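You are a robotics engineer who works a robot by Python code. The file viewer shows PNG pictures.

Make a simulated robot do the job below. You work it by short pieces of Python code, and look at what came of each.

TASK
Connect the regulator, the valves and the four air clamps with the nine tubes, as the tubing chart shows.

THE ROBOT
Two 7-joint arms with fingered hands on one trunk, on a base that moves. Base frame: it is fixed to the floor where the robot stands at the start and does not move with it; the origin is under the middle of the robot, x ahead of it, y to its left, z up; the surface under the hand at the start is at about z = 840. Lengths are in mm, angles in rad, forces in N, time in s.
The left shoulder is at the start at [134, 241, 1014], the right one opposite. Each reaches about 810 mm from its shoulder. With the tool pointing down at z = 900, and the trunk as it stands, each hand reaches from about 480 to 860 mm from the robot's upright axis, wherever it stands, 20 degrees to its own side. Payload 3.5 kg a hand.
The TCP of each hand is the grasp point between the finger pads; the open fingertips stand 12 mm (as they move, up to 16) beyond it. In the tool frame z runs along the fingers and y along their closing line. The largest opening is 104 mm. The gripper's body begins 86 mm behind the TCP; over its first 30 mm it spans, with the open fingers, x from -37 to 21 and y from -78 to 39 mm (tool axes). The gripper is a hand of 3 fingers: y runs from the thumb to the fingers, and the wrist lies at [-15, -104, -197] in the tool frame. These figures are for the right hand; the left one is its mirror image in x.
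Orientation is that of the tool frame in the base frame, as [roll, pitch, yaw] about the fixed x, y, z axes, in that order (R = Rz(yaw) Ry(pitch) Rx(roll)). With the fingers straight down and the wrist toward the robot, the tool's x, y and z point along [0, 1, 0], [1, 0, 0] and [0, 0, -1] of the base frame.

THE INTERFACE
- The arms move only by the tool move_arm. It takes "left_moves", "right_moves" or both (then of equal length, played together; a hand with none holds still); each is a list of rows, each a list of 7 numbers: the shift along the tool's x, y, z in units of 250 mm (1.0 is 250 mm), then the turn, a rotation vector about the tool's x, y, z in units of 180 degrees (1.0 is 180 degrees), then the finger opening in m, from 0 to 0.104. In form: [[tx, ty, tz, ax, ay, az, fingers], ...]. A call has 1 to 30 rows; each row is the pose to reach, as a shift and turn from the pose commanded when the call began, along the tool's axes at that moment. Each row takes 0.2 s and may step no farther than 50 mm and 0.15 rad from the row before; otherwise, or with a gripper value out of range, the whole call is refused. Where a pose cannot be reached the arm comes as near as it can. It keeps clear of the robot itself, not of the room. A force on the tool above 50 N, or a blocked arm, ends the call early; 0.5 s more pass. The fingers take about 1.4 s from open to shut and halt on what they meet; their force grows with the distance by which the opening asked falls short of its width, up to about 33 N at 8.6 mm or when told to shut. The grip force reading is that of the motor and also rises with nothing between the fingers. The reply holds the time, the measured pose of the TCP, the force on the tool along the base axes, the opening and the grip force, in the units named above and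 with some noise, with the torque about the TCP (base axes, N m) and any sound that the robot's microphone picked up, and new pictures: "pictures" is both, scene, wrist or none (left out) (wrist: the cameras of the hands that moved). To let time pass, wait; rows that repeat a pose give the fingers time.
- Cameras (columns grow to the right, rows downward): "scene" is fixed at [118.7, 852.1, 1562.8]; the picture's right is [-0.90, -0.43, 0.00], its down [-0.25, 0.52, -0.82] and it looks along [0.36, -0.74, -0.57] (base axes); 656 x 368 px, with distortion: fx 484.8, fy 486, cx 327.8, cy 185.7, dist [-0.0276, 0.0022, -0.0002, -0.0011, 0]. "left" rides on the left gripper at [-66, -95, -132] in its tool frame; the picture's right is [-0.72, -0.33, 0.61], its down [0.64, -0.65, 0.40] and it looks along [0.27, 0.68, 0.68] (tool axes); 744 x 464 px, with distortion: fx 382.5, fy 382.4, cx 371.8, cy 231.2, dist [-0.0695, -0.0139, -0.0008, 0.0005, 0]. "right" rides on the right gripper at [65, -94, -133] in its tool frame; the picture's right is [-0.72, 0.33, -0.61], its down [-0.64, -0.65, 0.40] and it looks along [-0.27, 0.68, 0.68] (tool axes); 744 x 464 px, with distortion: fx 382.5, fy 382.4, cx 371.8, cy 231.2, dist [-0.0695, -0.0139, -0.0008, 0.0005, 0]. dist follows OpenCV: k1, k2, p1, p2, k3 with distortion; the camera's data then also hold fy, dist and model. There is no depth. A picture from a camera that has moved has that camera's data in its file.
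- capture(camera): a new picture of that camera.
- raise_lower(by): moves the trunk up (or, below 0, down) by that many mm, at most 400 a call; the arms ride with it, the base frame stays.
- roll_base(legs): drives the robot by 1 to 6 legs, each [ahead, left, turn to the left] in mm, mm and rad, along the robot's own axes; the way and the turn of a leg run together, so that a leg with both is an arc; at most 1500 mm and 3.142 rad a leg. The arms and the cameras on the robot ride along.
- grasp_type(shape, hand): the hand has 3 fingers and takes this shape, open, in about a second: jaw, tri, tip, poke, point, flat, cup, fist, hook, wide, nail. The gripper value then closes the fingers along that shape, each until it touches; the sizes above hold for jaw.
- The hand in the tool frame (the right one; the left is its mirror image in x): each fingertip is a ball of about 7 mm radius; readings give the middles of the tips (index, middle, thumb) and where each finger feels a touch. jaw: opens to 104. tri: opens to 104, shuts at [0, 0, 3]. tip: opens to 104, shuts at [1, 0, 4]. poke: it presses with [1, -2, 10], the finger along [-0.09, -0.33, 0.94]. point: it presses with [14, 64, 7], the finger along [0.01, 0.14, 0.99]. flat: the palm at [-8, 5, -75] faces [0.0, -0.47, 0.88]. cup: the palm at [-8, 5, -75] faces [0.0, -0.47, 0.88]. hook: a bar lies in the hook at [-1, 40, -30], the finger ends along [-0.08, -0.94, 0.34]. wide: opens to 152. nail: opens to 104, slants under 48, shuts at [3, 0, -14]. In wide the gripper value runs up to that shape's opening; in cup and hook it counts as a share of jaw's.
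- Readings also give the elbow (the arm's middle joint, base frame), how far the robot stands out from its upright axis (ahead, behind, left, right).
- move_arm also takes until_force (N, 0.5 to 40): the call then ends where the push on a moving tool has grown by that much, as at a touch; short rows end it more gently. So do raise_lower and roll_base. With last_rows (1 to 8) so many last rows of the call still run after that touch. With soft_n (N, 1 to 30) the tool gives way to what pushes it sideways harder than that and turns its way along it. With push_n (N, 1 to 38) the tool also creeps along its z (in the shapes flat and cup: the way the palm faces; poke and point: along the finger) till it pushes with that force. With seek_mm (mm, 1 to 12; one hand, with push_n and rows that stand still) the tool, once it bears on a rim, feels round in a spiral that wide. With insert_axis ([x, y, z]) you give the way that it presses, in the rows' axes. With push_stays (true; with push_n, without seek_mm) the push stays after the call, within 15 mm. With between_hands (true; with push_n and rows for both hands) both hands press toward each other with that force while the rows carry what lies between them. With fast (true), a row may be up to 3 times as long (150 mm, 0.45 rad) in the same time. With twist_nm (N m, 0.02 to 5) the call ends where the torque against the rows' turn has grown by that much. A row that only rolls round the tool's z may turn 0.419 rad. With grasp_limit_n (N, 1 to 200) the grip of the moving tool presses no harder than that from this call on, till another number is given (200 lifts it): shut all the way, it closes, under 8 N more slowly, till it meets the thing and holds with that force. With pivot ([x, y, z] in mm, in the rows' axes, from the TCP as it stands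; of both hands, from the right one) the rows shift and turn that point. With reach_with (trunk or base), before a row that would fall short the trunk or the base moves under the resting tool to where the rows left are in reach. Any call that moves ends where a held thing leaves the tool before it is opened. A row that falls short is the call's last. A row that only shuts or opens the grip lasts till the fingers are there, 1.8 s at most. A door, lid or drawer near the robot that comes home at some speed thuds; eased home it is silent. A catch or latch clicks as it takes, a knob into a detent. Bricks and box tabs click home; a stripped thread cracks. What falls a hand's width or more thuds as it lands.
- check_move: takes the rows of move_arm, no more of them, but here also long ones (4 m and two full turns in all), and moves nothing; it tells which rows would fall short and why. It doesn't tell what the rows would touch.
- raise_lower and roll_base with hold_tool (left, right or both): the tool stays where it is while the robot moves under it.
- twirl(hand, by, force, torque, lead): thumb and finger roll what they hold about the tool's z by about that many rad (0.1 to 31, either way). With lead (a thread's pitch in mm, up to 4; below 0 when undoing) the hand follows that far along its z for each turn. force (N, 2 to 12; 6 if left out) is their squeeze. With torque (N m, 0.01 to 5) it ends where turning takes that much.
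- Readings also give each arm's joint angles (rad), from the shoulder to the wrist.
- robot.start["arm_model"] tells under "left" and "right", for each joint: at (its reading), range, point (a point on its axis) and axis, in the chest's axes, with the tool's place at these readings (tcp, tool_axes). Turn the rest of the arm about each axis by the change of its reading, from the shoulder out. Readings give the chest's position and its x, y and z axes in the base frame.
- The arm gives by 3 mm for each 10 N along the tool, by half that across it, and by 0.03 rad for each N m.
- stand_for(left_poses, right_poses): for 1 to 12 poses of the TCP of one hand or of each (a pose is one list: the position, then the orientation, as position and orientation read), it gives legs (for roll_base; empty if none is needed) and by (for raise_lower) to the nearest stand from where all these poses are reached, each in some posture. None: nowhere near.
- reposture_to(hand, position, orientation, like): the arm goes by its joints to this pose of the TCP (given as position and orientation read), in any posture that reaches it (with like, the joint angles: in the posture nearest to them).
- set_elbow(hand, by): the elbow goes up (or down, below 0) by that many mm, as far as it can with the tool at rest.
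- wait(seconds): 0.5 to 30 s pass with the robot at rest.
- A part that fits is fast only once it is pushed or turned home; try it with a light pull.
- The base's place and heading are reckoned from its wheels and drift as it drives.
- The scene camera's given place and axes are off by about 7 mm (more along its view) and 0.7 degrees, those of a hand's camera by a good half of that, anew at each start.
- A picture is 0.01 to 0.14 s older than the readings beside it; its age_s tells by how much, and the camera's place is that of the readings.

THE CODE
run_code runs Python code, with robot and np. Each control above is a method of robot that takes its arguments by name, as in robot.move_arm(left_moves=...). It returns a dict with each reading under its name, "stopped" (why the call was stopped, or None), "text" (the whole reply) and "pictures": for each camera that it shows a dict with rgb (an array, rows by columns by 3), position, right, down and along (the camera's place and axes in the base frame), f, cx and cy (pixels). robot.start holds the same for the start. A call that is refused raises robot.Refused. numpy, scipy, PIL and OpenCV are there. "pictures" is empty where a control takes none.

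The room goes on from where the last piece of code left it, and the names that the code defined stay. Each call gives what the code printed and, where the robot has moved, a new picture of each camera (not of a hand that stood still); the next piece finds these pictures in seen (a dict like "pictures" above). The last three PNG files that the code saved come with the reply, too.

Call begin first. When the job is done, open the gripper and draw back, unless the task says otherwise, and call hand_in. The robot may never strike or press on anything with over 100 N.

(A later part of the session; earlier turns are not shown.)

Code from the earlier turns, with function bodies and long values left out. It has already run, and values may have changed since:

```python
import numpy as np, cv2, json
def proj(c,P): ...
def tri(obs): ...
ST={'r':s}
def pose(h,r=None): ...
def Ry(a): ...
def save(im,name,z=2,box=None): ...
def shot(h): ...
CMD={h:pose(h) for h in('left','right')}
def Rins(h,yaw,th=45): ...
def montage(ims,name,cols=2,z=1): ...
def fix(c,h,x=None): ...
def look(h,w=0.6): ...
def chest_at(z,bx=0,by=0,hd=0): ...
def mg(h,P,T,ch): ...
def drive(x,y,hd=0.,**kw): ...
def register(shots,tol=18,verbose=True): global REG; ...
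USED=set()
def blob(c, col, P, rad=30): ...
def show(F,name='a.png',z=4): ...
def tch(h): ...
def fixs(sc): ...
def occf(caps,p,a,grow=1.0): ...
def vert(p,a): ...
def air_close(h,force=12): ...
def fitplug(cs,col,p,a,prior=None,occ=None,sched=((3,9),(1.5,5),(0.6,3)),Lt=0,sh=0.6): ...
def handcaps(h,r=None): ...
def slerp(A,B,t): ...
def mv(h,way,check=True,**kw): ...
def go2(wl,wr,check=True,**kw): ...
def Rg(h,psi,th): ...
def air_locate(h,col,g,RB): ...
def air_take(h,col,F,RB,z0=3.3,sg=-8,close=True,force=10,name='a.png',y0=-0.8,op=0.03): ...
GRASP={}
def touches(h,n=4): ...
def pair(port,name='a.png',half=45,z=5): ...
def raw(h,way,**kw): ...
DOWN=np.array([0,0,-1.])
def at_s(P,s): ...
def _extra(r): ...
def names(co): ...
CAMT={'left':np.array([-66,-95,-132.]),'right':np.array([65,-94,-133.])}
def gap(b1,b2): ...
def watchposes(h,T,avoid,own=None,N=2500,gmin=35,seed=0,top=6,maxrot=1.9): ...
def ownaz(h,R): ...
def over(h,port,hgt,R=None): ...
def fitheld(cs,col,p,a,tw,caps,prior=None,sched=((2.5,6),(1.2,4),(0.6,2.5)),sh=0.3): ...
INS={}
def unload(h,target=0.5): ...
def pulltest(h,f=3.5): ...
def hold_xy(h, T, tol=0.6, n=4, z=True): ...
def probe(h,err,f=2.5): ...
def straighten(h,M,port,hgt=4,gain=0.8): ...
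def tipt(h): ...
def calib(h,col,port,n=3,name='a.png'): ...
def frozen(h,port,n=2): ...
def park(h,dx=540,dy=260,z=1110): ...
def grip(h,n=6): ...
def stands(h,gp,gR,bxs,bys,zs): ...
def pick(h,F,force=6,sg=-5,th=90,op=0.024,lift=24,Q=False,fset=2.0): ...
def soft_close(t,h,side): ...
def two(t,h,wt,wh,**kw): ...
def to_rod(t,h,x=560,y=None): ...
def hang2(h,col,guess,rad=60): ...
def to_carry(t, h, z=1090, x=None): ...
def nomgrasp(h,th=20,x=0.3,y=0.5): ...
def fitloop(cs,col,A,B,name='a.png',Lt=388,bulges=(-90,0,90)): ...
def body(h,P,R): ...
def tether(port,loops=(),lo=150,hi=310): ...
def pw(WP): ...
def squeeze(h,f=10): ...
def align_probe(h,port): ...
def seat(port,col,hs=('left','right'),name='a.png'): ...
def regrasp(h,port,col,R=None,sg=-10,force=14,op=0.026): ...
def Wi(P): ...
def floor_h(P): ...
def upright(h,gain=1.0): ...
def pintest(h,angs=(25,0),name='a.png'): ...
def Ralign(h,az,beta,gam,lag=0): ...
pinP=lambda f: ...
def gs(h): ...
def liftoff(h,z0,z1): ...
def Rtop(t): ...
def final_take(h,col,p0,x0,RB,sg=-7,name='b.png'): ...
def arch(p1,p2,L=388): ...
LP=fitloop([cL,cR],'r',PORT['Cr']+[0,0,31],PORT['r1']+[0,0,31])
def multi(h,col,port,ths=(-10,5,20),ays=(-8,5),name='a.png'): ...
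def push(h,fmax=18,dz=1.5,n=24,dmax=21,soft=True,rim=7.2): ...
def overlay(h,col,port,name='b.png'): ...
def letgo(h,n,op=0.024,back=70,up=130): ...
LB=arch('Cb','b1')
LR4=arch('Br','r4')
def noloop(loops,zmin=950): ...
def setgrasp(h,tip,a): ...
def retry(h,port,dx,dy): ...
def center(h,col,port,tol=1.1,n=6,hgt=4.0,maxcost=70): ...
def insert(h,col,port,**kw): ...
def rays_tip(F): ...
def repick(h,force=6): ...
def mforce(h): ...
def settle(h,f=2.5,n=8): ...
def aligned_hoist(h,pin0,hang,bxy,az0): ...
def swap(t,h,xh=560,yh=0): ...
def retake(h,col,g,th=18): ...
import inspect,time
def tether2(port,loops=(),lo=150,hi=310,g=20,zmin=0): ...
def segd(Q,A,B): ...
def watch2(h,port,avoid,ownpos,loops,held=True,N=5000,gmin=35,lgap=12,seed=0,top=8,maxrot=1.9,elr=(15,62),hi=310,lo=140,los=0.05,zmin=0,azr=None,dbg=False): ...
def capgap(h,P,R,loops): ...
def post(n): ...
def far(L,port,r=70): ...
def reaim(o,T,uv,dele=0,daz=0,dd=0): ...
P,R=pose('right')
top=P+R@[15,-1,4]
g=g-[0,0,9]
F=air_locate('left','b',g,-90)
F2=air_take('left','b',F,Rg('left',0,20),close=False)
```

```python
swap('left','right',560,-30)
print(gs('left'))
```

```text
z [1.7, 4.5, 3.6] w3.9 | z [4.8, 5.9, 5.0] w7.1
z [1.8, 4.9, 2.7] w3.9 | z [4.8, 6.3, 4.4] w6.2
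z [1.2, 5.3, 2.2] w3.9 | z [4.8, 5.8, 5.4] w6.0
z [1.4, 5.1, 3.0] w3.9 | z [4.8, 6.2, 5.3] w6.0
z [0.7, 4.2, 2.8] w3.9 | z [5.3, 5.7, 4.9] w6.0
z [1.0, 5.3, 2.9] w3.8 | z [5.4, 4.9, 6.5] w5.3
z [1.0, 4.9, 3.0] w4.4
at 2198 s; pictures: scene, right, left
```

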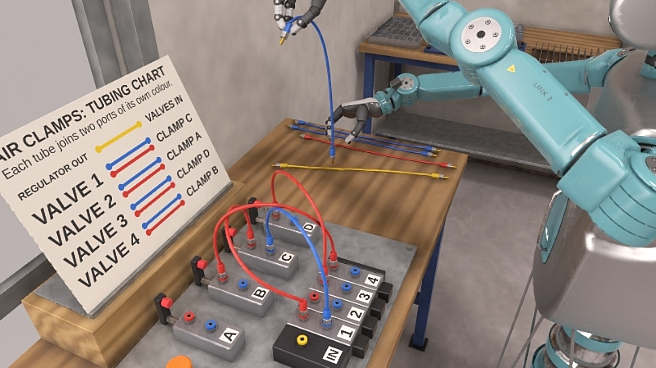

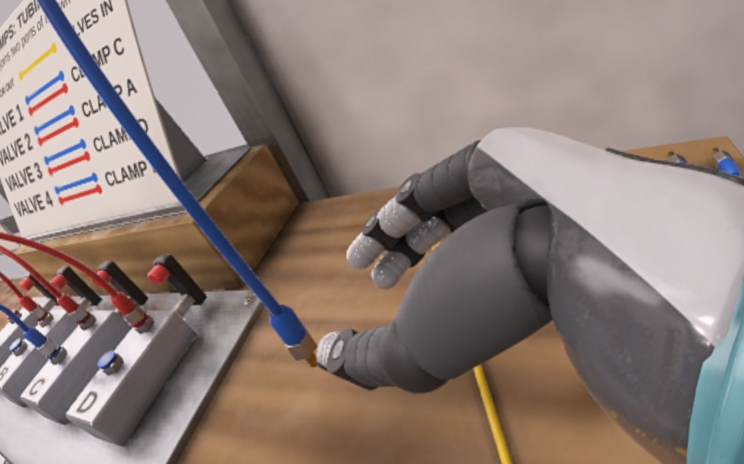

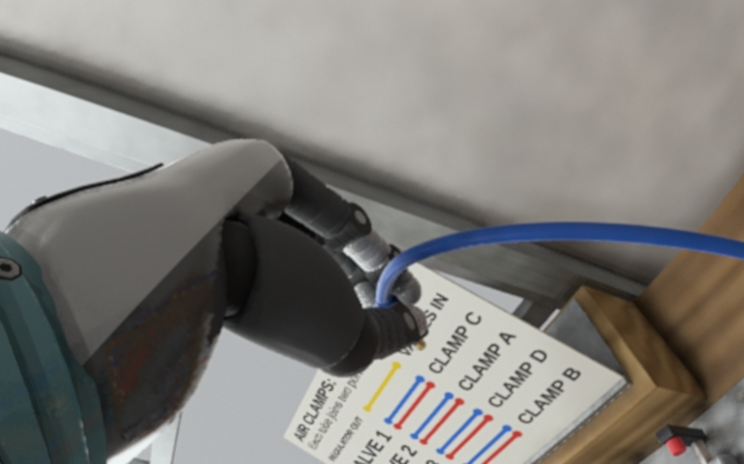

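```python
def hangtri(h,col,guess,rad=45):
    c=fix(look(h),h);sc=fixs(shot('scene'));bs=blob(sc,col,guess,rad*0.6);bc=blob(c,col,guess,rad)
    P0,e=tri([(sc,bs[0],bs[1]),(c,bc[0],bc[1])]);print('hangtri',P0,e);return P0,max(e)
P0,e=hangtri('right','b',np.array([555,-40,935.]))
assert e<3
F2=retake('right','b',P0-[0,0,9]);print(gs('left'))
```

```text
hangtri [551.4 -51.4 951.6] [0.3, 0.3]
still swinging [3.2 1.8]
waited 24
hang [0.9, 0.9] p[539.7 -41.4 933.1] a[ -2.6   0.2 -57.2] cost 36.7 off[0.8, 0.4] dr[ 0.2 -0.2] b[0.62, 0.63]
still swinging [4.2 5.4]
waited 10
40 off p[539.7 -45.2 932.1] a[ -1.6   0.4 -57.3] cost 4.3 off[0.0] dr[0.1] b[0.47]
p[539.7 -47.  938.8] a[ -0.1   0.  -57.3] cost 0.3 off[0.0] dr[-0.2] b[0.0] [-0.2 -3.5  5.7]
p[539.7 -48.7 939.3] a[ -0.1   0.2 -57.3] cost 0.3 off[0.0] dr[-0.2] b[0.0] [-2.5 -1.4  2. ]
p[539.7 -47.7 935.6] a[ -0.1   0.2 -57.3] cost 0.4 off[0.0] dr[-0.] b[0.0] [ 0.8 -0.5 -4.5]
z [0.6, 4.4, 3.0] w1.0
at 2237 s; pictures: scene, right, left, b.png
```

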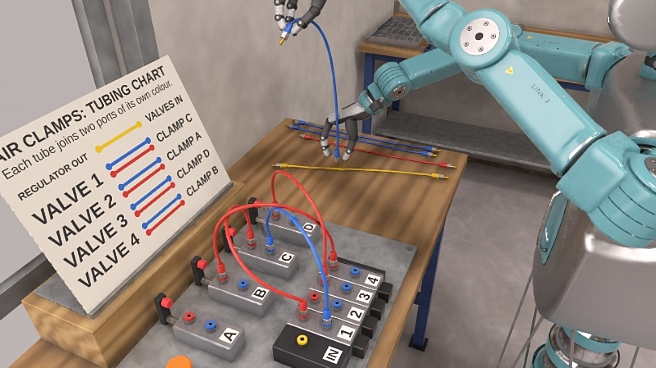

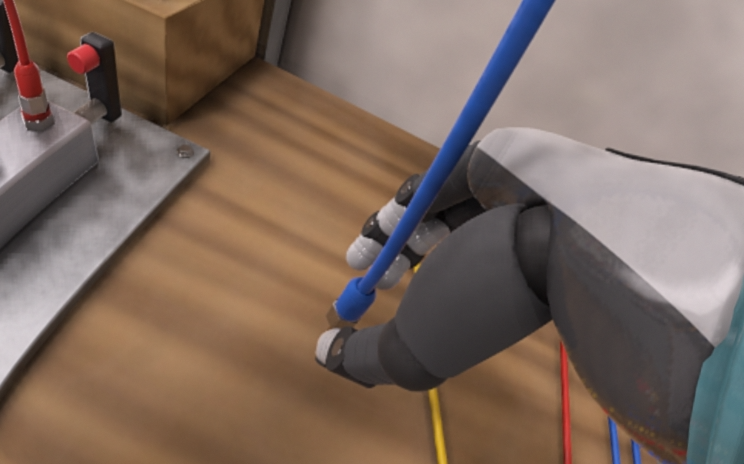

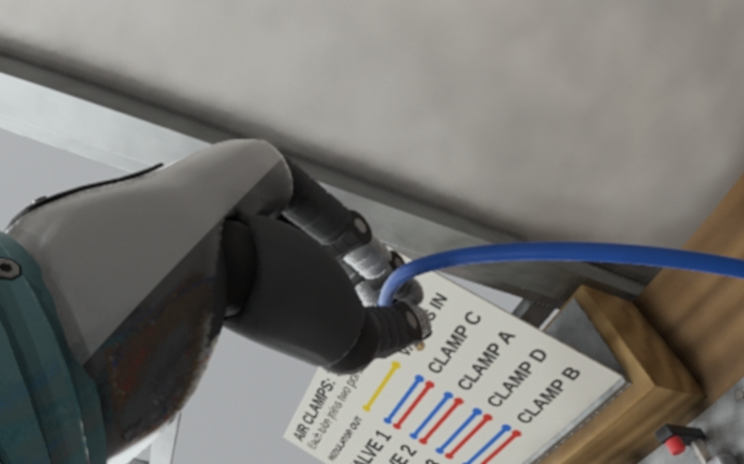

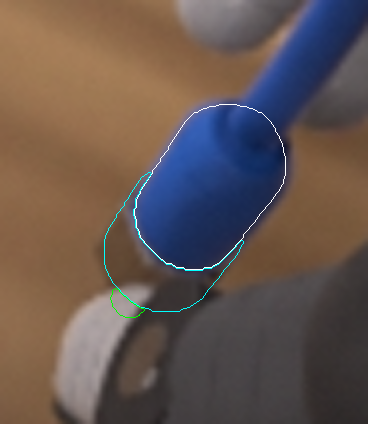

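```python
def take_z(h,col,p0,z0,RB,n=4,sg=-7,its=2):
    m=1 if h=='right' else -1;ap=lambda p:p+[0,0,-sg]-RB@np.array([0.3*m,-0.8,3.3])
    for it in range(its):
        E=[];C=[]
        for i in range(n):
            fc=fix(look(h,0.5),h)
            F2=fitplug([fc],col,p0,DOWN,lambda p,a:vert(p,a)+[(p[2]-z0)*3],occ=[occf(handcaps(h)[:3],p0,DOWN)],sched=((2,6),(1.5,5),(0.6,3)));p0=F2['p']
            E.append(ap(p0)-pose(h)[0]);C.append(F2['cost'])
        e=np.mean(E,0);print(p0,'e',e,'ptp',np.ptp(E,axis=0),'cost %.1f'%max(C))
        if np.linalg.norm(e)<1.5: break
        p,R=CMD[h];raw(h,[(p+e,R)]*2)
    return max(C),e
cst,e=take_z('right','b',F2['p'],933.0,Rg('right',0,18))
if cst<15 and np.linalg.norm(e)<3.5: air_close('right',10)
print(gs('left'),gs('right'))
```

```text
[542.7 -47.1 933. ] e [ 4.1  2.1 -2.2] ptp [0.6 0.2 0. ] cost 0.6
[542.7 -48.1 933. ] e [-0.2 -1.4  0.9] ptp [0.1 0.2 0.1] cost 0.6
t2244 [[7.3, 6.0, 3.5], [-4.1, 3.7, 7.9], [-0.6, -5.9, 4.2]] g4.4 w3.5 T[0.01, 0.01, 0.01]
t2245 [[7.6, 6.4, 3.8], [-3.6, 3.8, 8.9], [0.1, -5.5, 3.3]] g7.5 w1.6 T[0.0, 0.0, 0.02]
z [0.8, 5.4, 2.7] w1.0 z [3.8, 8.9, 3.3] w1.6
at 2245 s; pictures: scene, right
```

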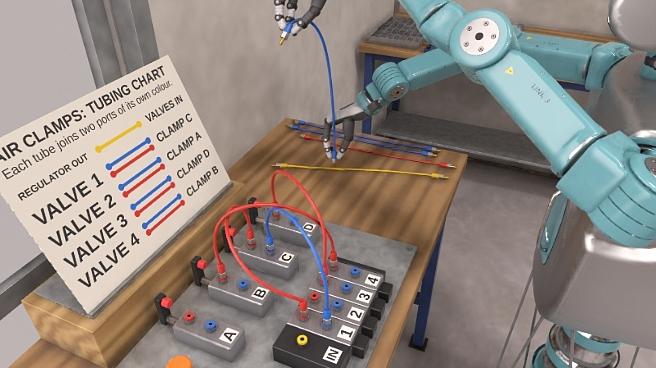

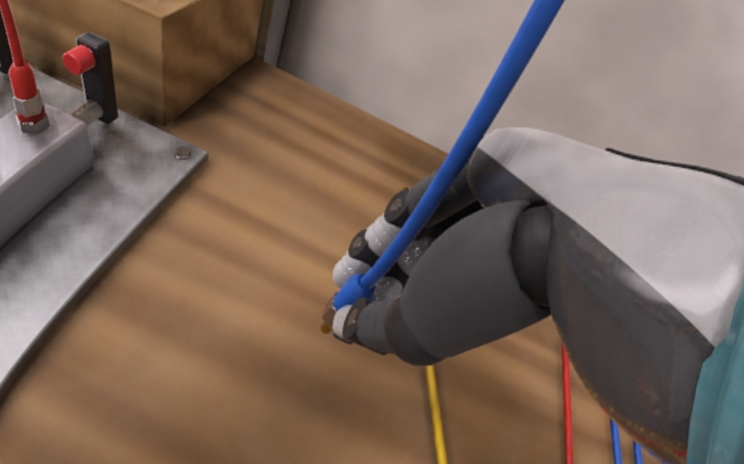

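```python
def heldfit(h,col,ths=(0,20),ays=(-10,10),name='a.png',o=None):
    m=1 if h=='right' else -1;T=touches(h,2);cs=[fix(shot(h),h)]+([fix(shot(o),o)] if o else []);P,R=pose(h);caps=handcaps(h);ctr=np.mean(T,0);Fs=[]
    for th in ths:
        for ay in ays:
            at=np.array([-m*np.sin(np.radians(th)),np.sin(np.radians(ay)),np.cos(np.radians(th))]);at/=np.linalg.norm(at);p,a=P+R@(ctr+6*at),R@at
            F=fitheld(cs,col,p,a,[P+R@t for t in T],caps,lambda pp,aa:list((aa-a)*1.5)+[(pp-p)@a/5]);Fs.append(F);print(th,ay,'cost %.0f'%F['cost'],R.T@(F['p']-P),R.T@F['a']*57.3)
    F=min(Fs,key=lambda f:f['cost']);show(F,name);return F
Fh=heldfit('right','b');print(tch('right'),ST['r']['right_fingertips'])
save(shot('right')['rgb'][220:380,280:440],'b.png',5) if 'k' in inspect.signature(save).parameters or len(inspect.signature(save).parameters)>2 else None
```

```text
0 -10 cost 4 [0.5 0.1 9.5] [-12.7  -7.8  55.3]
0 10 cost 40 [1.1 0.2 7.7] [ -8.4 -13.6  55. ]
20 -10 cost 4 [0.5 0.1 9.4] [-12.6  -7.9  55.3]
20 10 cost 4 [0.5 0.1 9.5] [-12.7  -7.8  55.3]
t2246 [[7.5, 5.6, 4.6], [-4.2, 4.3, 7.5], [-0.2, -5.2, 3.6]] g7.6 w1.5 T[0.01, 0.02, -0.01] [[10.3, 9.3, 5.5], [-9.6, 7.4, 3.4], [-1.0, -11.1, 2.9]]
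at 2246 s; pictures: scene, a.png, b.png
```

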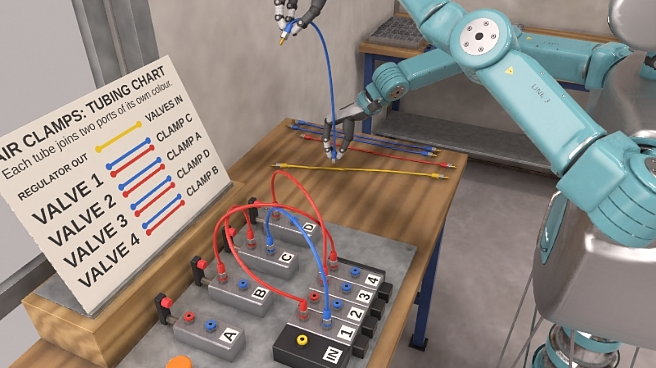

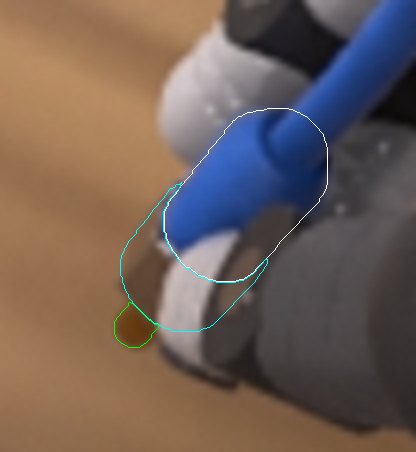

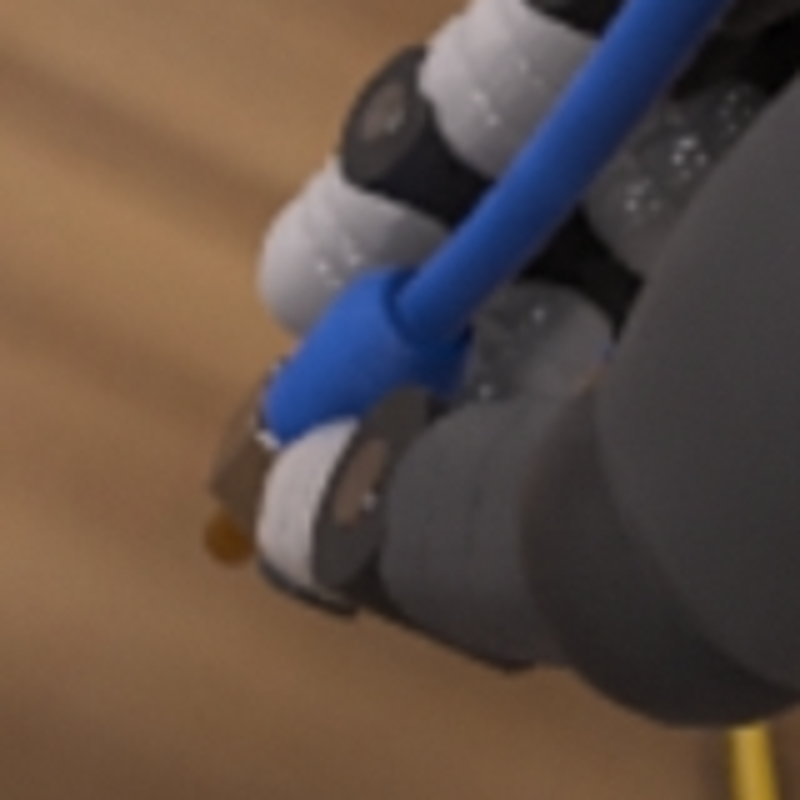

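```python
to_carry('left','right',z=1150)
LOOPS=[LP,LB,LR4,arch('Dr','r3')]
for hh,pt,sts in(('left','Bb',((-113,260),(-113,330),(-113,400),(-160,330))),('right','b4',((-160,330),(-215,260),(-215,330),(-215,400)))):
    nomgrasp(hh,10)
    for psi in(-60,-45,-30,-15,0,15,30,45,60):
        gp,gR=over(hh,pt,-5,Rg(hh,psi,10));print(hh,psi,capgap(hh,gp,gR,LOOPS),[mg(hh,gp,gR,chest_at(1195,bx,by)) for bx,by in sts])
```

```text
t2251 [[-6.1, -0.2, 0.5], [5.9, 4.1, 5.4], [-1.8, -6.9, 3.6]] g9.6 w1.0 T[0.05, -0.02, -0.03] | t2251 [[6.9, 5.7, 4.8], [-4.7, 3.7, 8.7], [1.4, -6.2, 4.0]] g10.0 w0.5 T[-0.04, -0.01, -0.02]
left -60 [-26, 69, -13, 127] ['0.75', '0.61', '0.42', '  - ']
left -45 [-29, 51, -7, 123] ['0.88', '0.73', '0.54', '0.42']
left -30 [-33, 25, -4, 99] ['0.95', '0.79', '0.60', '0.62']
left -15 [-31, 2, 0, 74] ['0.99', '0.81', '0.61', '0.66']
left 0 [-30, -13, 5, 52] ['0.97', '0.78', '0.57', '0.66']
left 15 [-30, -11, 5, 33] ['0.82', '0.72', '0.50', '0.60']
left 30 [-26, -7, -11, 21] ['0.64', '0.59', '0.40', '0.51']
left 45 [-20, -18, -8, 18] ['0.45', '0.43', '0.27', '0.39']
left 60 [-14, -28, -11, 26] ['0.34', '0.33', '0.09', '0.19']
right -60 [119, 34, 29, 48] ['0.23', '0.26', '0.27', '0.27']
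right -45 [123, 56, 27, 49] ['0.27', '0.33', '0.34', '0.36']
right -30 [128, 80, 22, 47] ['0.36', '0.43', '0.45', '0.49']
right -15 [127, 103, 16, 45] ['0.50', '0.57', '0.64', '0.64']
right 0 [125, 102, 12, 39] ['0.49', '0.75', '0.73', '0.66']
right 15 [123, 96, 12, 33] ['0.53', '0.81', '0.77', '0.73']
right 30 [119, 90, 7, 28] ['0.60', '0.83', '0.86', '0.84']
right 45 [114, 82, 6, 25] ['0.72', '0.82', '1.00', '0.98']
right 60 [111, 75, 10, 21] ['0.86', '0.76', '0.94', '0.94']
at 2251 s; pictures: scene, right, left
```

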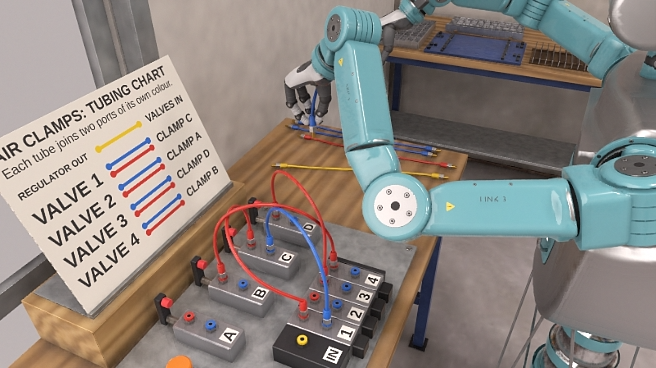

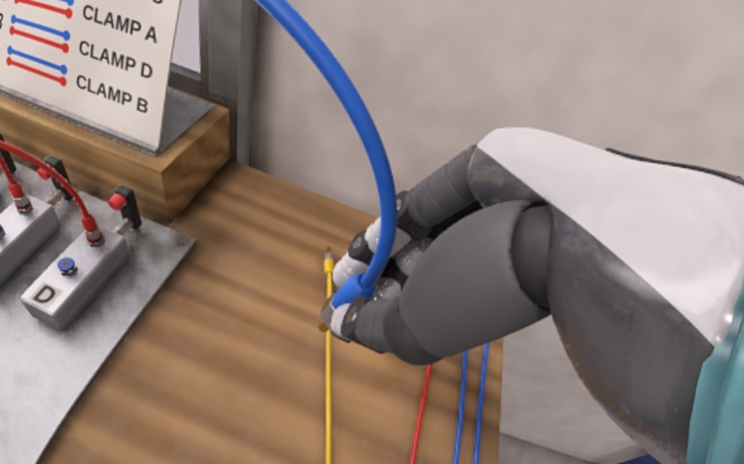

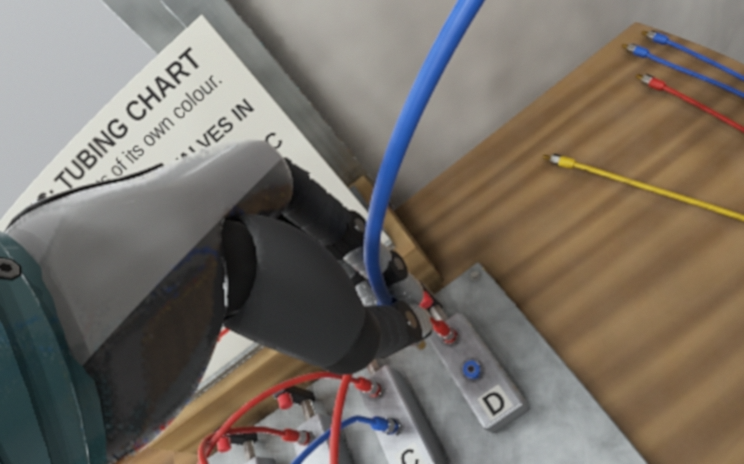

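```python
drive(-215,290)
cL=fix(look('left'),'left');cR=fix(shot('right'),'right');register([cL,cR],tol=22);print(gs('left'),gs('right'))
h,o,port,col='right','left','b4','b'
setgrasp(h,np.array([0.5,0.1,9.5])+25*np.array([-12.7,-7.8,55.3])/57.3,[-12.7,-7.8,55.3])
gp,gR=over(h,port,22,Ry(-7)@Rg(h,20,13));print(gR@GRASP[h][1]*57.3)
WP=watch2(o,port,body(h,gp,gR),gp+gR@CAMT[h],LOOPS+[post('r4'),post('r3'),post('b1'),post('r1')],N=7000,lo=165,lgap=12,los=0.05,top=8,elr=(18,58),dbg=True)
```

```text
base [-220.6, 298.4, 0.015] None []
REG [-19.86, 37.95, 1.33, 3.28] n 14 rms 0.65
z [0.8, 4.7, 3.0] w1.0 z [4.6, 8.8, 4.0] w0.5
[ -0.4  -2.6 -57.2]
1886 {'t': 18126, 'l': 2530, 'g': 4125, 'occ': 55, 'los': 110, 'ik': 20}
[444.3 378.1 992.2] z [ 0.4 -0.4 -0.8] y [ 0.2 -0.8  0.5] [ 0.6 -0.4] el 25 az 96 d 260 mm 0.73 gap 94 lg 17 bl 67 los 0.12 sc 3.3
[ 430.3  378.8 1018.5] z [-0.  -0.6 -0.8] y [ 0.7 -0.6  0.4] [0.8 0.2] el 39 az 96 d 290 mm 0.70 gap 96 lg 24 bl 56 los 0.14 sc 3.4
[ 350.9  436.1 1018.8] z [ 0.4 -0.7 -0.5] y [ 0.7 -0.2  0.7] [0.8 0.3] el 23 az 120 d 320 mm 0.75 gap 129 lg 28 bl 55 los 0.12 sc 3.5
[ 326.1  428.9 1023.8] z [ 0.8 -0.2 -0.6] y [ 0.4 -0.6  0.7] [ 0.8 -0.2] el 18 az 133 d 290 mm 0.35 gap 124 lg 26 bl 52 los 0.14 sc 3.5
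[ 358.   433.7 1022.7] z [ 0.4 -0.7 -0.6] y [ 0.7 -0.3  0.7] [0.8 0.3] el 25 az 118 d 320 mm 0.79 gap 127 lg 27 bl 55 los 0.12 sc 3.5
[ 331.7  406.2 1069.5] z [ 0.9 -0.1 -0.4] y [ 0.1 -0.8  0.5] [ 0.8 -0.4] el 21 az 128 d 290 mm 0.34 gap 103 lg 30 bl 52 los 0.14 sc 3.6
[ 404.5  405.2 1023.5] z [ 0.  -0.7 -0.7] y [ 0.4 -0.6  0.7] [0.6 0.2] el 27 az 99 d 320 mm 0.70 gap 109 lg 24 bl 64 los 0.12 sc 3.6
[ 384.8  424.3 1053.7] z [ 0.6 -0.5 -0.7] y [ 0.1 -0.7  0.6] [ 0.8 -0.1] el 24 az 109 d 320 mm 0.91 gap 127 lg 31 bl 60 los 0.12 sc 3.6
at 2254 s; pictures: scene, right, left
```

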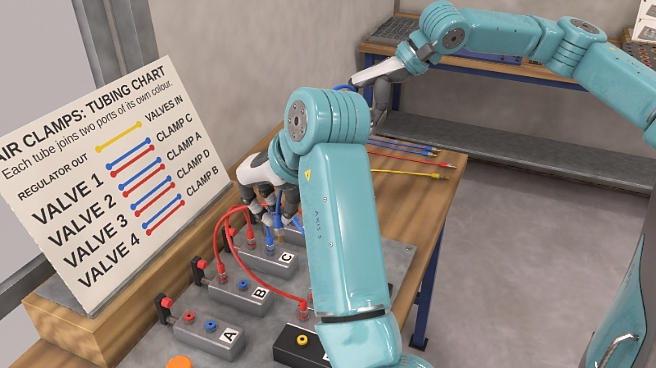

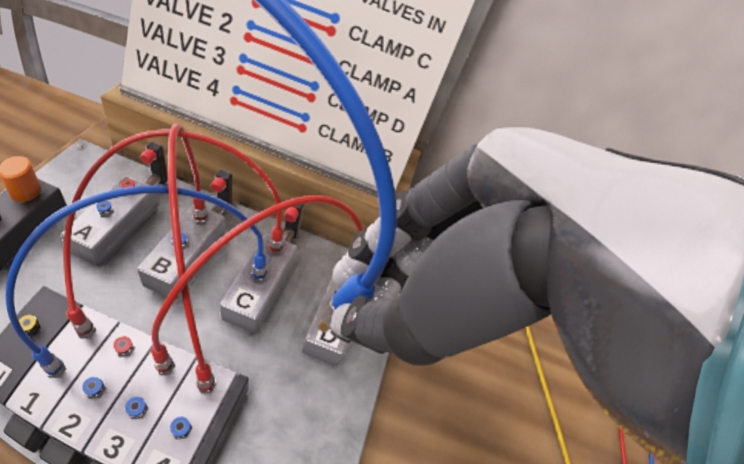

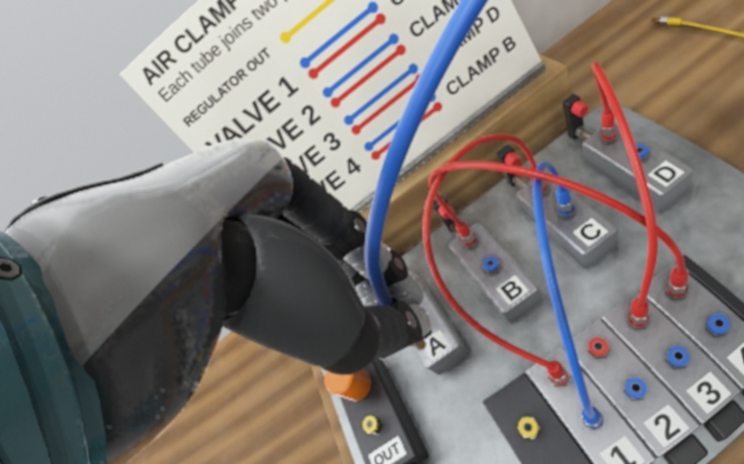

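```python
w=WP[1];RL0=CMD['left'][1]
S=[((np.array([415,420,1125.]),slerp(RL0,w['R'],0.5)),(np.array([335,200,1060.]),gR)),
   ((w['P']+[0,8,25],w['R']),(gp+[-8,-20,6],gR))]
for wl,wr in S: print(gap(body('left',*wl),body('right',*wr)),capgap('left',*wl,LOOPS),capgap('right',*wr,LOOPS))
for wl,wr in S:
    go2(wl,wr,step=12,astep=0.06);print(gs('left'),'|',gs('right'))
F=calib(h,col,port,n=2)
```

```text
178.28989125098352 [101, 77, 106, 146] [213, 136, 86, 95]
126.09151763623464 [47, 33, 61, 85] [147, 117, 37, 56]
z [0.4, 4.5, 2.9] w1.0 | z [3.7, 8.2, 4.1] w0.4
z [1.0, 4.2, 3.1] w0.8 | z [3.8, 8.6, 3.6] w0.4
tip-port [ -8.9 -17.7  30.6] tilt [ 0.8 -0. ] cost 39 off [0.2, 0.9] b [0.42, 0.55] [4, 2] tool [ 2.9 -1.   9.5] [-10.8  -5.6  56. ]
tip-port [ -8.9 -17.7  30.6] tilt [1.  0.1] cost 36 off [0.3, 0.8] b [0.42, 0.56] [4, 2] tool [ 2.8 -1.2  9.5] [-10.7  -5.4  56. ]
frozen tip [-1.8 -3.5 33.9] axis [-10.8  -5.5  56. ] spread [0.1 0.1 0.1 0.1 0.2 0. ]
at 2261 s; pictures: scene, right, left, a.png
```

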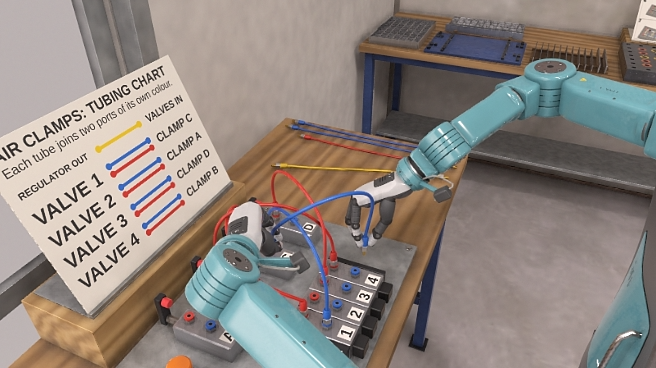

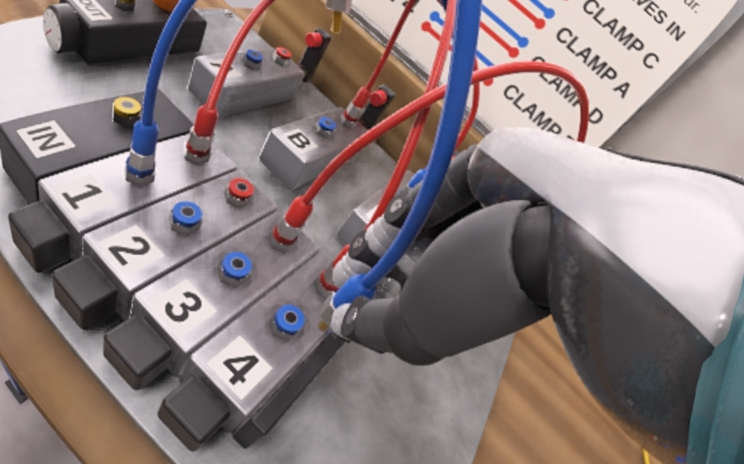

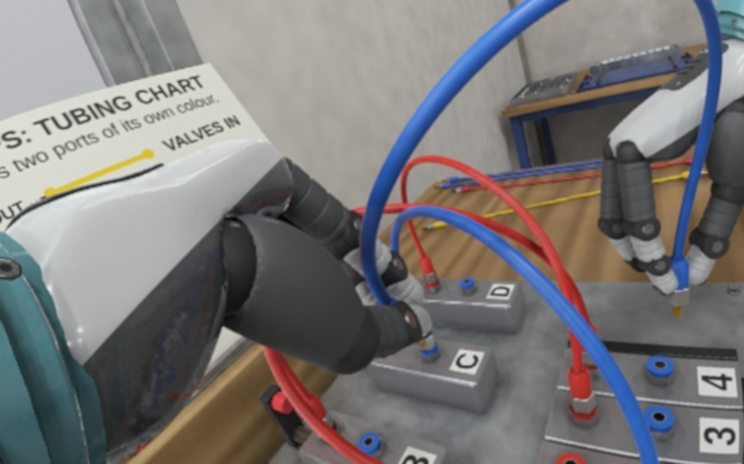

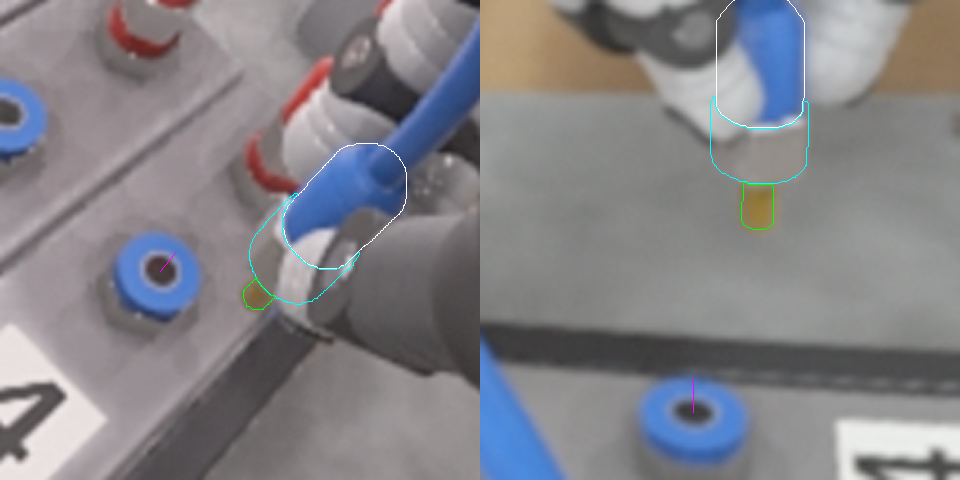

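```python
def insert(h,col,port,**kw):
    M=center(h,col,port,**kw)
    if M is None: print('not centred');return False
    P=pose(h)[0];INS['Z0']=P[2]-M['err'][2];p,R=CMD[h]
    r=mv(h,(p+[0,0,-M['err'][2]-10],R),step=1.0,until_force=2.5);d=INS['Z0']-pose(h)[0][2];print('depth %.1f'%d,(pose(h)[0]-P)[:2],r[h+'_contact_force']);ok=False
    if d>2.0:
        ok=push(h)
        if ok: ok=pulltest(h)
    pair(port,half=30);return ok
ok=insert(h,col,port);print(ok,gs('left'),gs('right'))
```

```text
tip-port [ -8.9 -17.7  30.5] tilt [1.  0.2] cost 38 off [0.4, 0.9] b [0.41, 0.56] [4, 2] tool [ 2.6 -1.2  9.7] [-10.7  -5.4  56. ]
tip-port [-1.4 -4.   3.9] tilt [ 1.  -2.4] cost 42 off [0.3, 1.1] b [0.31, 0.43] [3, 1] tool [ 2.7 -1.8  9.7] [-13.   -6.3  55.5]
tip-port [-0.1  1.9  3.5] tilt [ 1.1 -1.1] cost 22 off [0.3, 0.5] b [0.32, 0.46] [3, 1] tool [ 2.5 -0.6  9.3] [-11.9  -5.7  55.8]
tip-port [-0.3 -0.1  4.1] tilt [ 1.1 -2.2] cost 26 off [0.2, 0.6] b [0.31, 0.41] [3, 1] tool [ 2.6 -0.7  9.7] [-12.9  -6.1  55.5]
depth 5.1 [-0.7 -1.2] [-0.3, -0.5, -0.6]
d5.3 F1.8  | d7.0 F3.5  | d7.0 F3.4  | d9.4 F3.3  | d9.4 F5.2  | d10.8 F6.2  | d10.9 F6.5  | d11.4 F7.5  | d12.1 F10.2  | d14.9 F10.2 ['heard: snap'] | t2285 [[7.4, 6.1, 3.3], [-3.9, 3.2, 6.8], [1.0, -5.9, 3.7]] g9.9 w1.2 T[0.02, 0.05, -0.01]
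pull [-0.7, 2.09, -4.42] rise 1.7 True
True z [0.9, 5.6, 3.0] w0.8 z [3.6, 7.7, 4.2] w1.4
at 2292 s; pictures: scene, right, b.png, a.png
```

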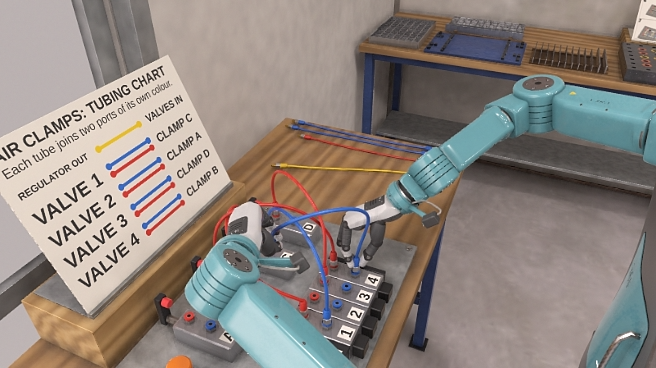

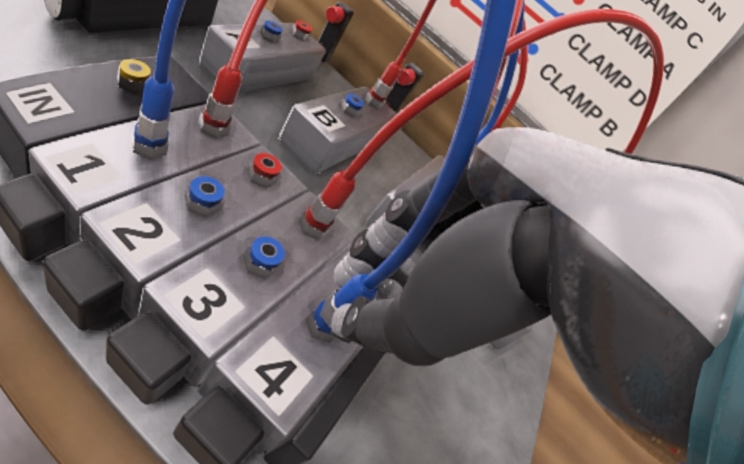

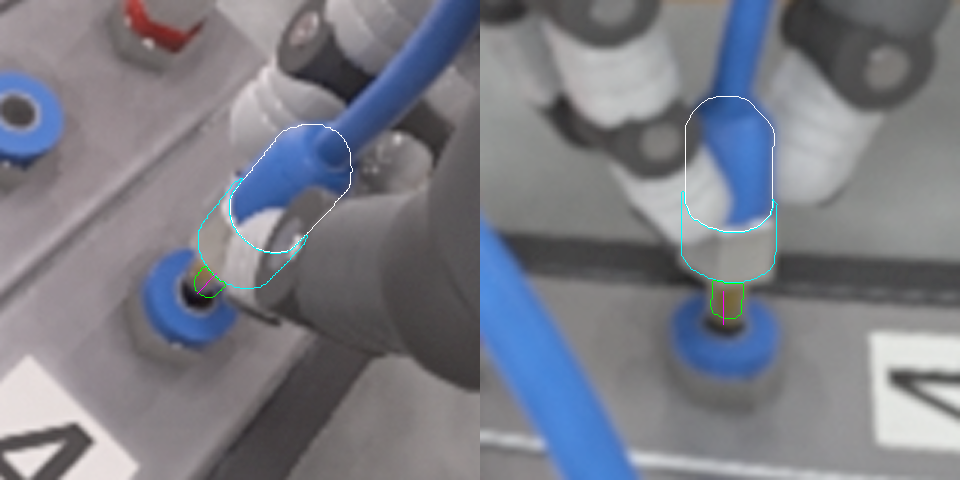

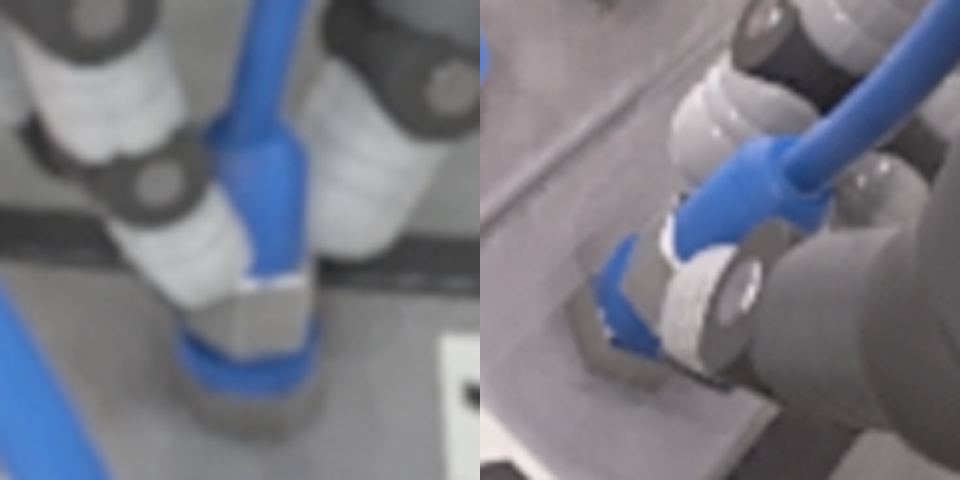

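```python
USED.add('b4');letgo('right',(-0.15,-1),op=0.026,back=80,up=120)
p,R=CMD['right'];mv('right',([300,60,1080],Rg('right',0,20)),step=20)
h,o,port,col='left','right','Bb','b';nomgrasp(h,5)
mv(h,([440,375,1045],Rg(h,-15,15)),step=8,astep=0.05);print(gs(h))
drive(-125,320,hold_tool='left');print(gs(h))
cL=fix(look('left'),'left');cR=fix(shot('right'),'right');register([cL,cR],tol=18)
def ovl(c,Ls):
    im=c['rgb'].copy()
    for L in Ls:
        for u,v in proj(c,L[::2]):
            if abs(u)<2000 and abs(v)<2000: cv2.circle(im,(int(u),int(v)),1,(0,255,0),-1)
    return im
montage([ovl(cR,LOOPS),ovl(cL,LOOPS)],'a.png',2)
```

```text
t2297 right p[ 324.   142.4 1044.6] F[-0.4  0.1  0.5] w25.5 g0.0 stop:None []
z [1.9, 4.8, 2.7] w0.8
base [-127.0, 311.0, -0.001] None []
z [0.6, 5.0, 2.7] w0.7
REG [-19.96, 37.33, 0.18, 3.23] n 7 rms 0.51
at 2306 s; pictures: scene, right, left, a.png
```

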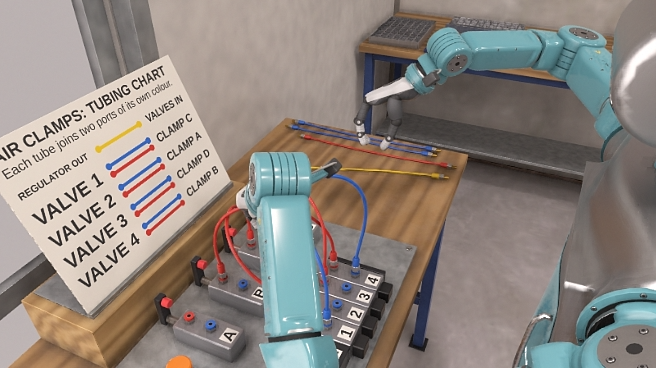

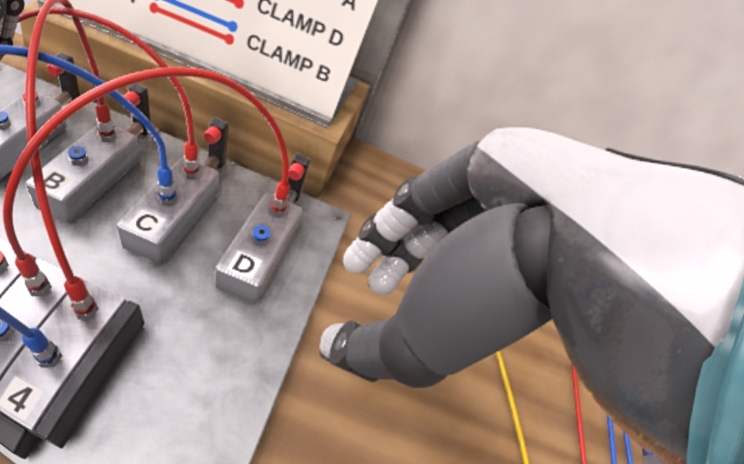

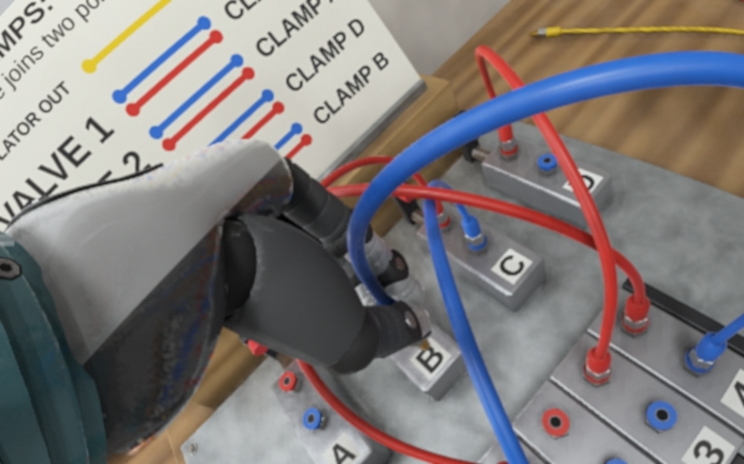

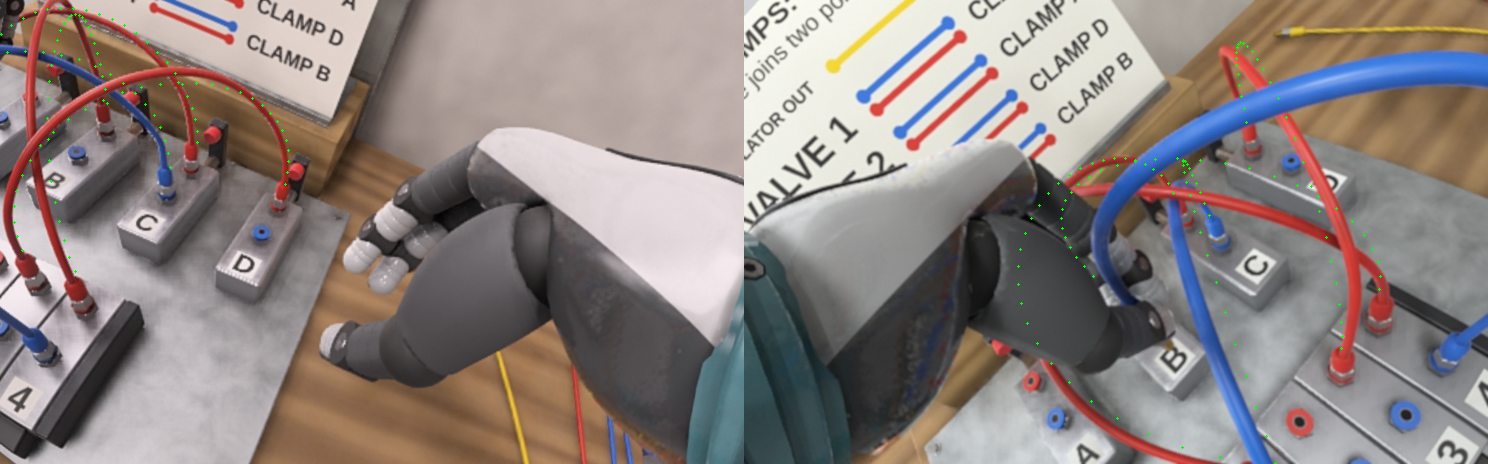

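```python
LN=arch('Bb','b4')
gp,gR=over(h,port,22,Rg(h,-20,5));print(capgap(h,gp,gR,LOOPS))
WP=watch2(o,port,body(h,gp,gR),gp+gR@CAMT[h],LOOPS+[far(LN,port)]+[post(n) for n in USED],held=False,N=9000,lgap=12,los=0.06,top=10,elr=(17,55),dbg=True)
```

```text
[-10, 17, -4, 86]
1516 {'l': 11758, 'g': 19731, 'los': 1601, 'ik': 468}
[521.9 130.2 917.6] z [ 0.   0.5 -0.8] y [0.9 0.4 0.3] [-0.7 -0.4] el 18 az -109 d 350 mm 1.01 gap 208 lg 35 bl 60 los 0.11 sc 3.7
[526.5 133.  929.3] z [ 0.   0.5 -0.9] y [0.8 0.5 0.3] [-0.6 -0.4] el 20 az -108 d 350 mm 1.00 gap 200 lg 30 bl 59 los 0.11 sc 3.7
[545.7 127.9 962.6] z [-0.   0.3 -0.9] y [0.8 0.5 0.2] [-0.7 -0.4] el 29 az -104 d 350 mm 0.89 gap 199 lg 28 bl 54 los 0.11 sc 3.8
[510.6 155.3 986.5] z [ 0.4  0.5 -0.8] y [0.6 0.5 0.6] [-0.7 -0.2] el 19 az -118 d 350 mm 0.76 gap 171 lg 33 bl 54 los 0.11 sc 3.8
[472.3 188.8 982. ] z [ 0.3  0.7 -0.7] y [0.7 0.3 0.7] [-0.5  0.1] el 17 az -124 d 350 mm 0.95 gap 144 lg 46 bl 53 los 0.11 sc 3.9
[494.1 109.8 928.5] z [-0.4  0.6 -0.7] y [ 0.9  0.3 -0.3] [-0.7 -0.3] el 25 az -99 d 380 mm 0.67 gap 227 lg 65 bl 59 los 0.10 sc 4.0
at 2306 s; pictures: none, as the robot has not moved
```

```python
w=WP[2]
mv(o,[(w['P']+[-20,-40,70],w['R'],0.012),(w['P']+[0,-5,5],w['R'])],step=16,astep=0.09)
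r=mv(h,[([460,382,1005],gR),([485,384,975],gR),(gp+[-14,0,2],gR)],step=6,astep=0.05);print(gs(h),r['left_contact_force'])
cL=fix(look('left'),'left');cR=fix(shot('right'),'right');register([cL,cR],tol=12)
F=multi(h,col,port,ths=(-8,10),ays=(-8,5))
```

```text
z [None, 4.3, 3.3] w0.7 [0.0, -0.2, -0.1]
REG [-20.08, 37.31, 0.13, 3.18] n 5 rms 1.27
-8 -8 cost 23 [ 8.6 -7.3 39. ] [10.3 -9.  55.6] [0.41, 0.49]
-8 5 cost 1 [12.1 -9.2 37.8] [ 13.6 -11.4  54.5] [0.03, 0.02]
10 -8 cost 22 [ 8.7 -7.4 39. ] [10.1 -9.1 55.7] [0.41, 0.49]
10 5 cost 21 [ 8.9 -7.2 39.3] [ 9.5 -8.2 55.9] [0.41, 0.49]
at 2315 s; pictures: scene, right, left, a.png
```

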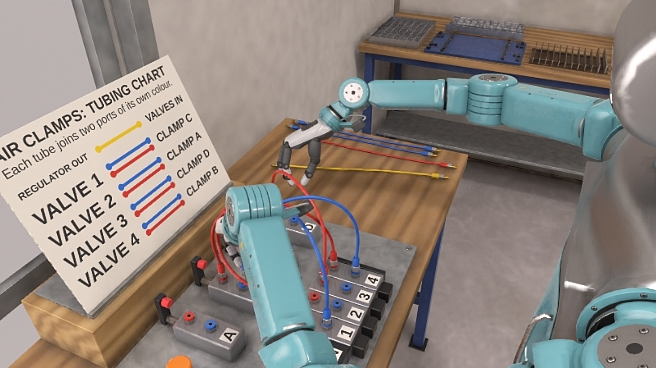

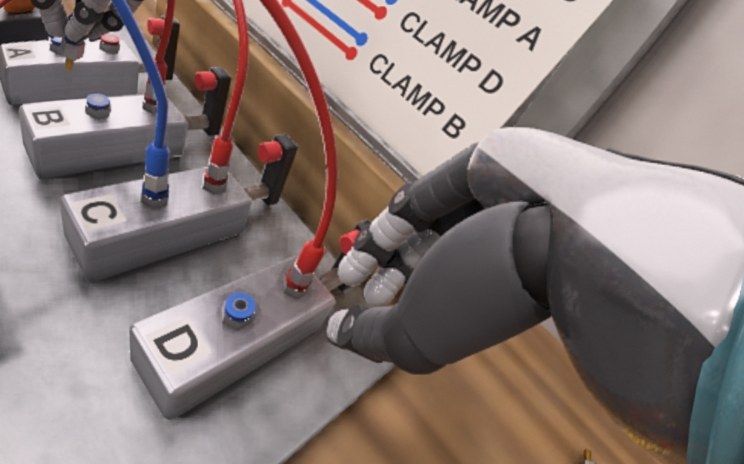

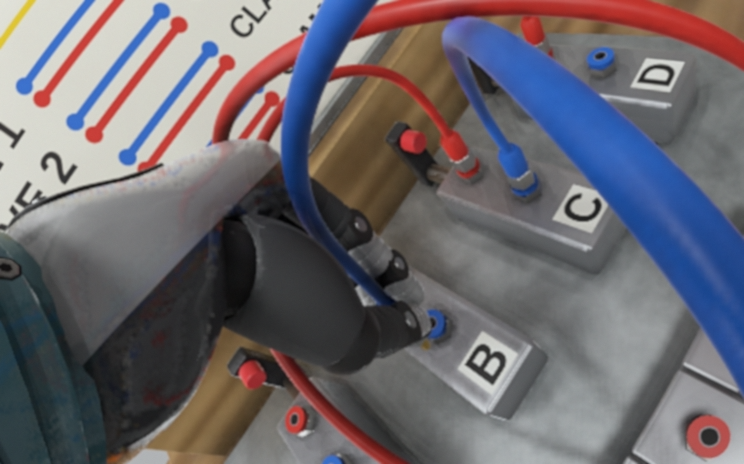

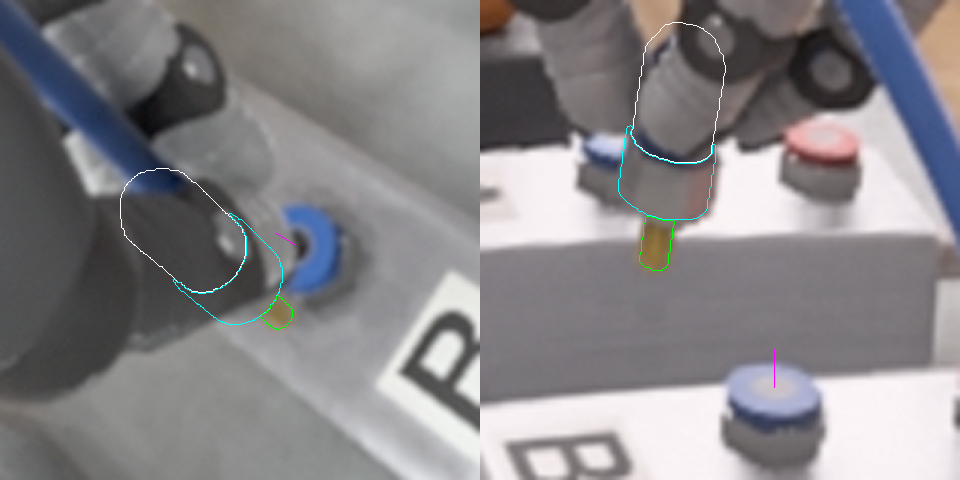

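```python
upright(h);print(tch(h),capgap(h,*CMD[h],LOOPS))
ok=insert(h,col,port);print(ok,tch(h))
```

```text
t2317 [None, [7.2, 4.3, 4.5], [-0.9, -6.7, 3.2]] g7.0 w0.7 T[0.02, -0.03, -0.01] [-6, 26, 22, 105]
tip-port [-19.7   8.8  21.8] tilt [-1.3  0.8] cost 22 off [0.3, 0.6] b [0.43, 0.47] [0, 1] tool [ 4.  -3.3 13.9] [ 9.4 -9.6 55.7]
tip-port [-0.1  9.9  3.4] tilt [ 2.2 13.5] cost 3 off [0.0, 0.0] b [0.02, 0.43] [1, 0] tool [ 7.4 -3.7 13. ] [ 22.2 -10.2  51.9]
tip-port [-3.2 -6.7  8. ] tilt [-1.6 -3.4] cost 20 off [0.5, 0.6] b [0.39, 0.52] [2, 0] tool [ 4.1 -3.2 11.8] [13.  -9.8 54.9]
tip-port [2.4 4.7 1.6] tilt [-0.   0.4] cost 12 off [0.0, 0.0] b [0.16, 0.47] [1, 0] tool [ 6.1 -3.6 12.2] [16.9 -9.6 53.9]
tip-port [-1.6 -4.9  6.5] tilt [-1.9 -3.5] cost 20 off [0.4, 0.4] b [0.35, 0.51] [1, 0] tool [ 2.8 -1.6 11.5] [ 12.6 -10.1  55. ]
tip-port [0.8 3.5 2.8] tilt [0.6 1.6] cost 10 off [0.0, 0.1] b [0.31, 0.48] [1, 0] tool [ 6.  -3.3 12.4] [16.1 -9.6 54.2]
tip-port [0.4 0.3 3.4] tilt [0.8 0.5] cost 15 off [0.0, 0.1] b [0.31, 0.48] [1, 0] tool [ 5.4 -3.1 12.7] [15.1 -9.1 54.5]
depth -0.0 [-0.4 -0.2] [0.6, -0.2, 1.4]
False t2342 [[-5.5, -0.4, 0.6], [6.0, 5.5, 5.4], [-0.9, -5.6, 3.4]] g8.3 w0.4 T[0.01, -0.01, 0.01]
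at 2342 s; pictures: scene, left, b.png, a.png
```

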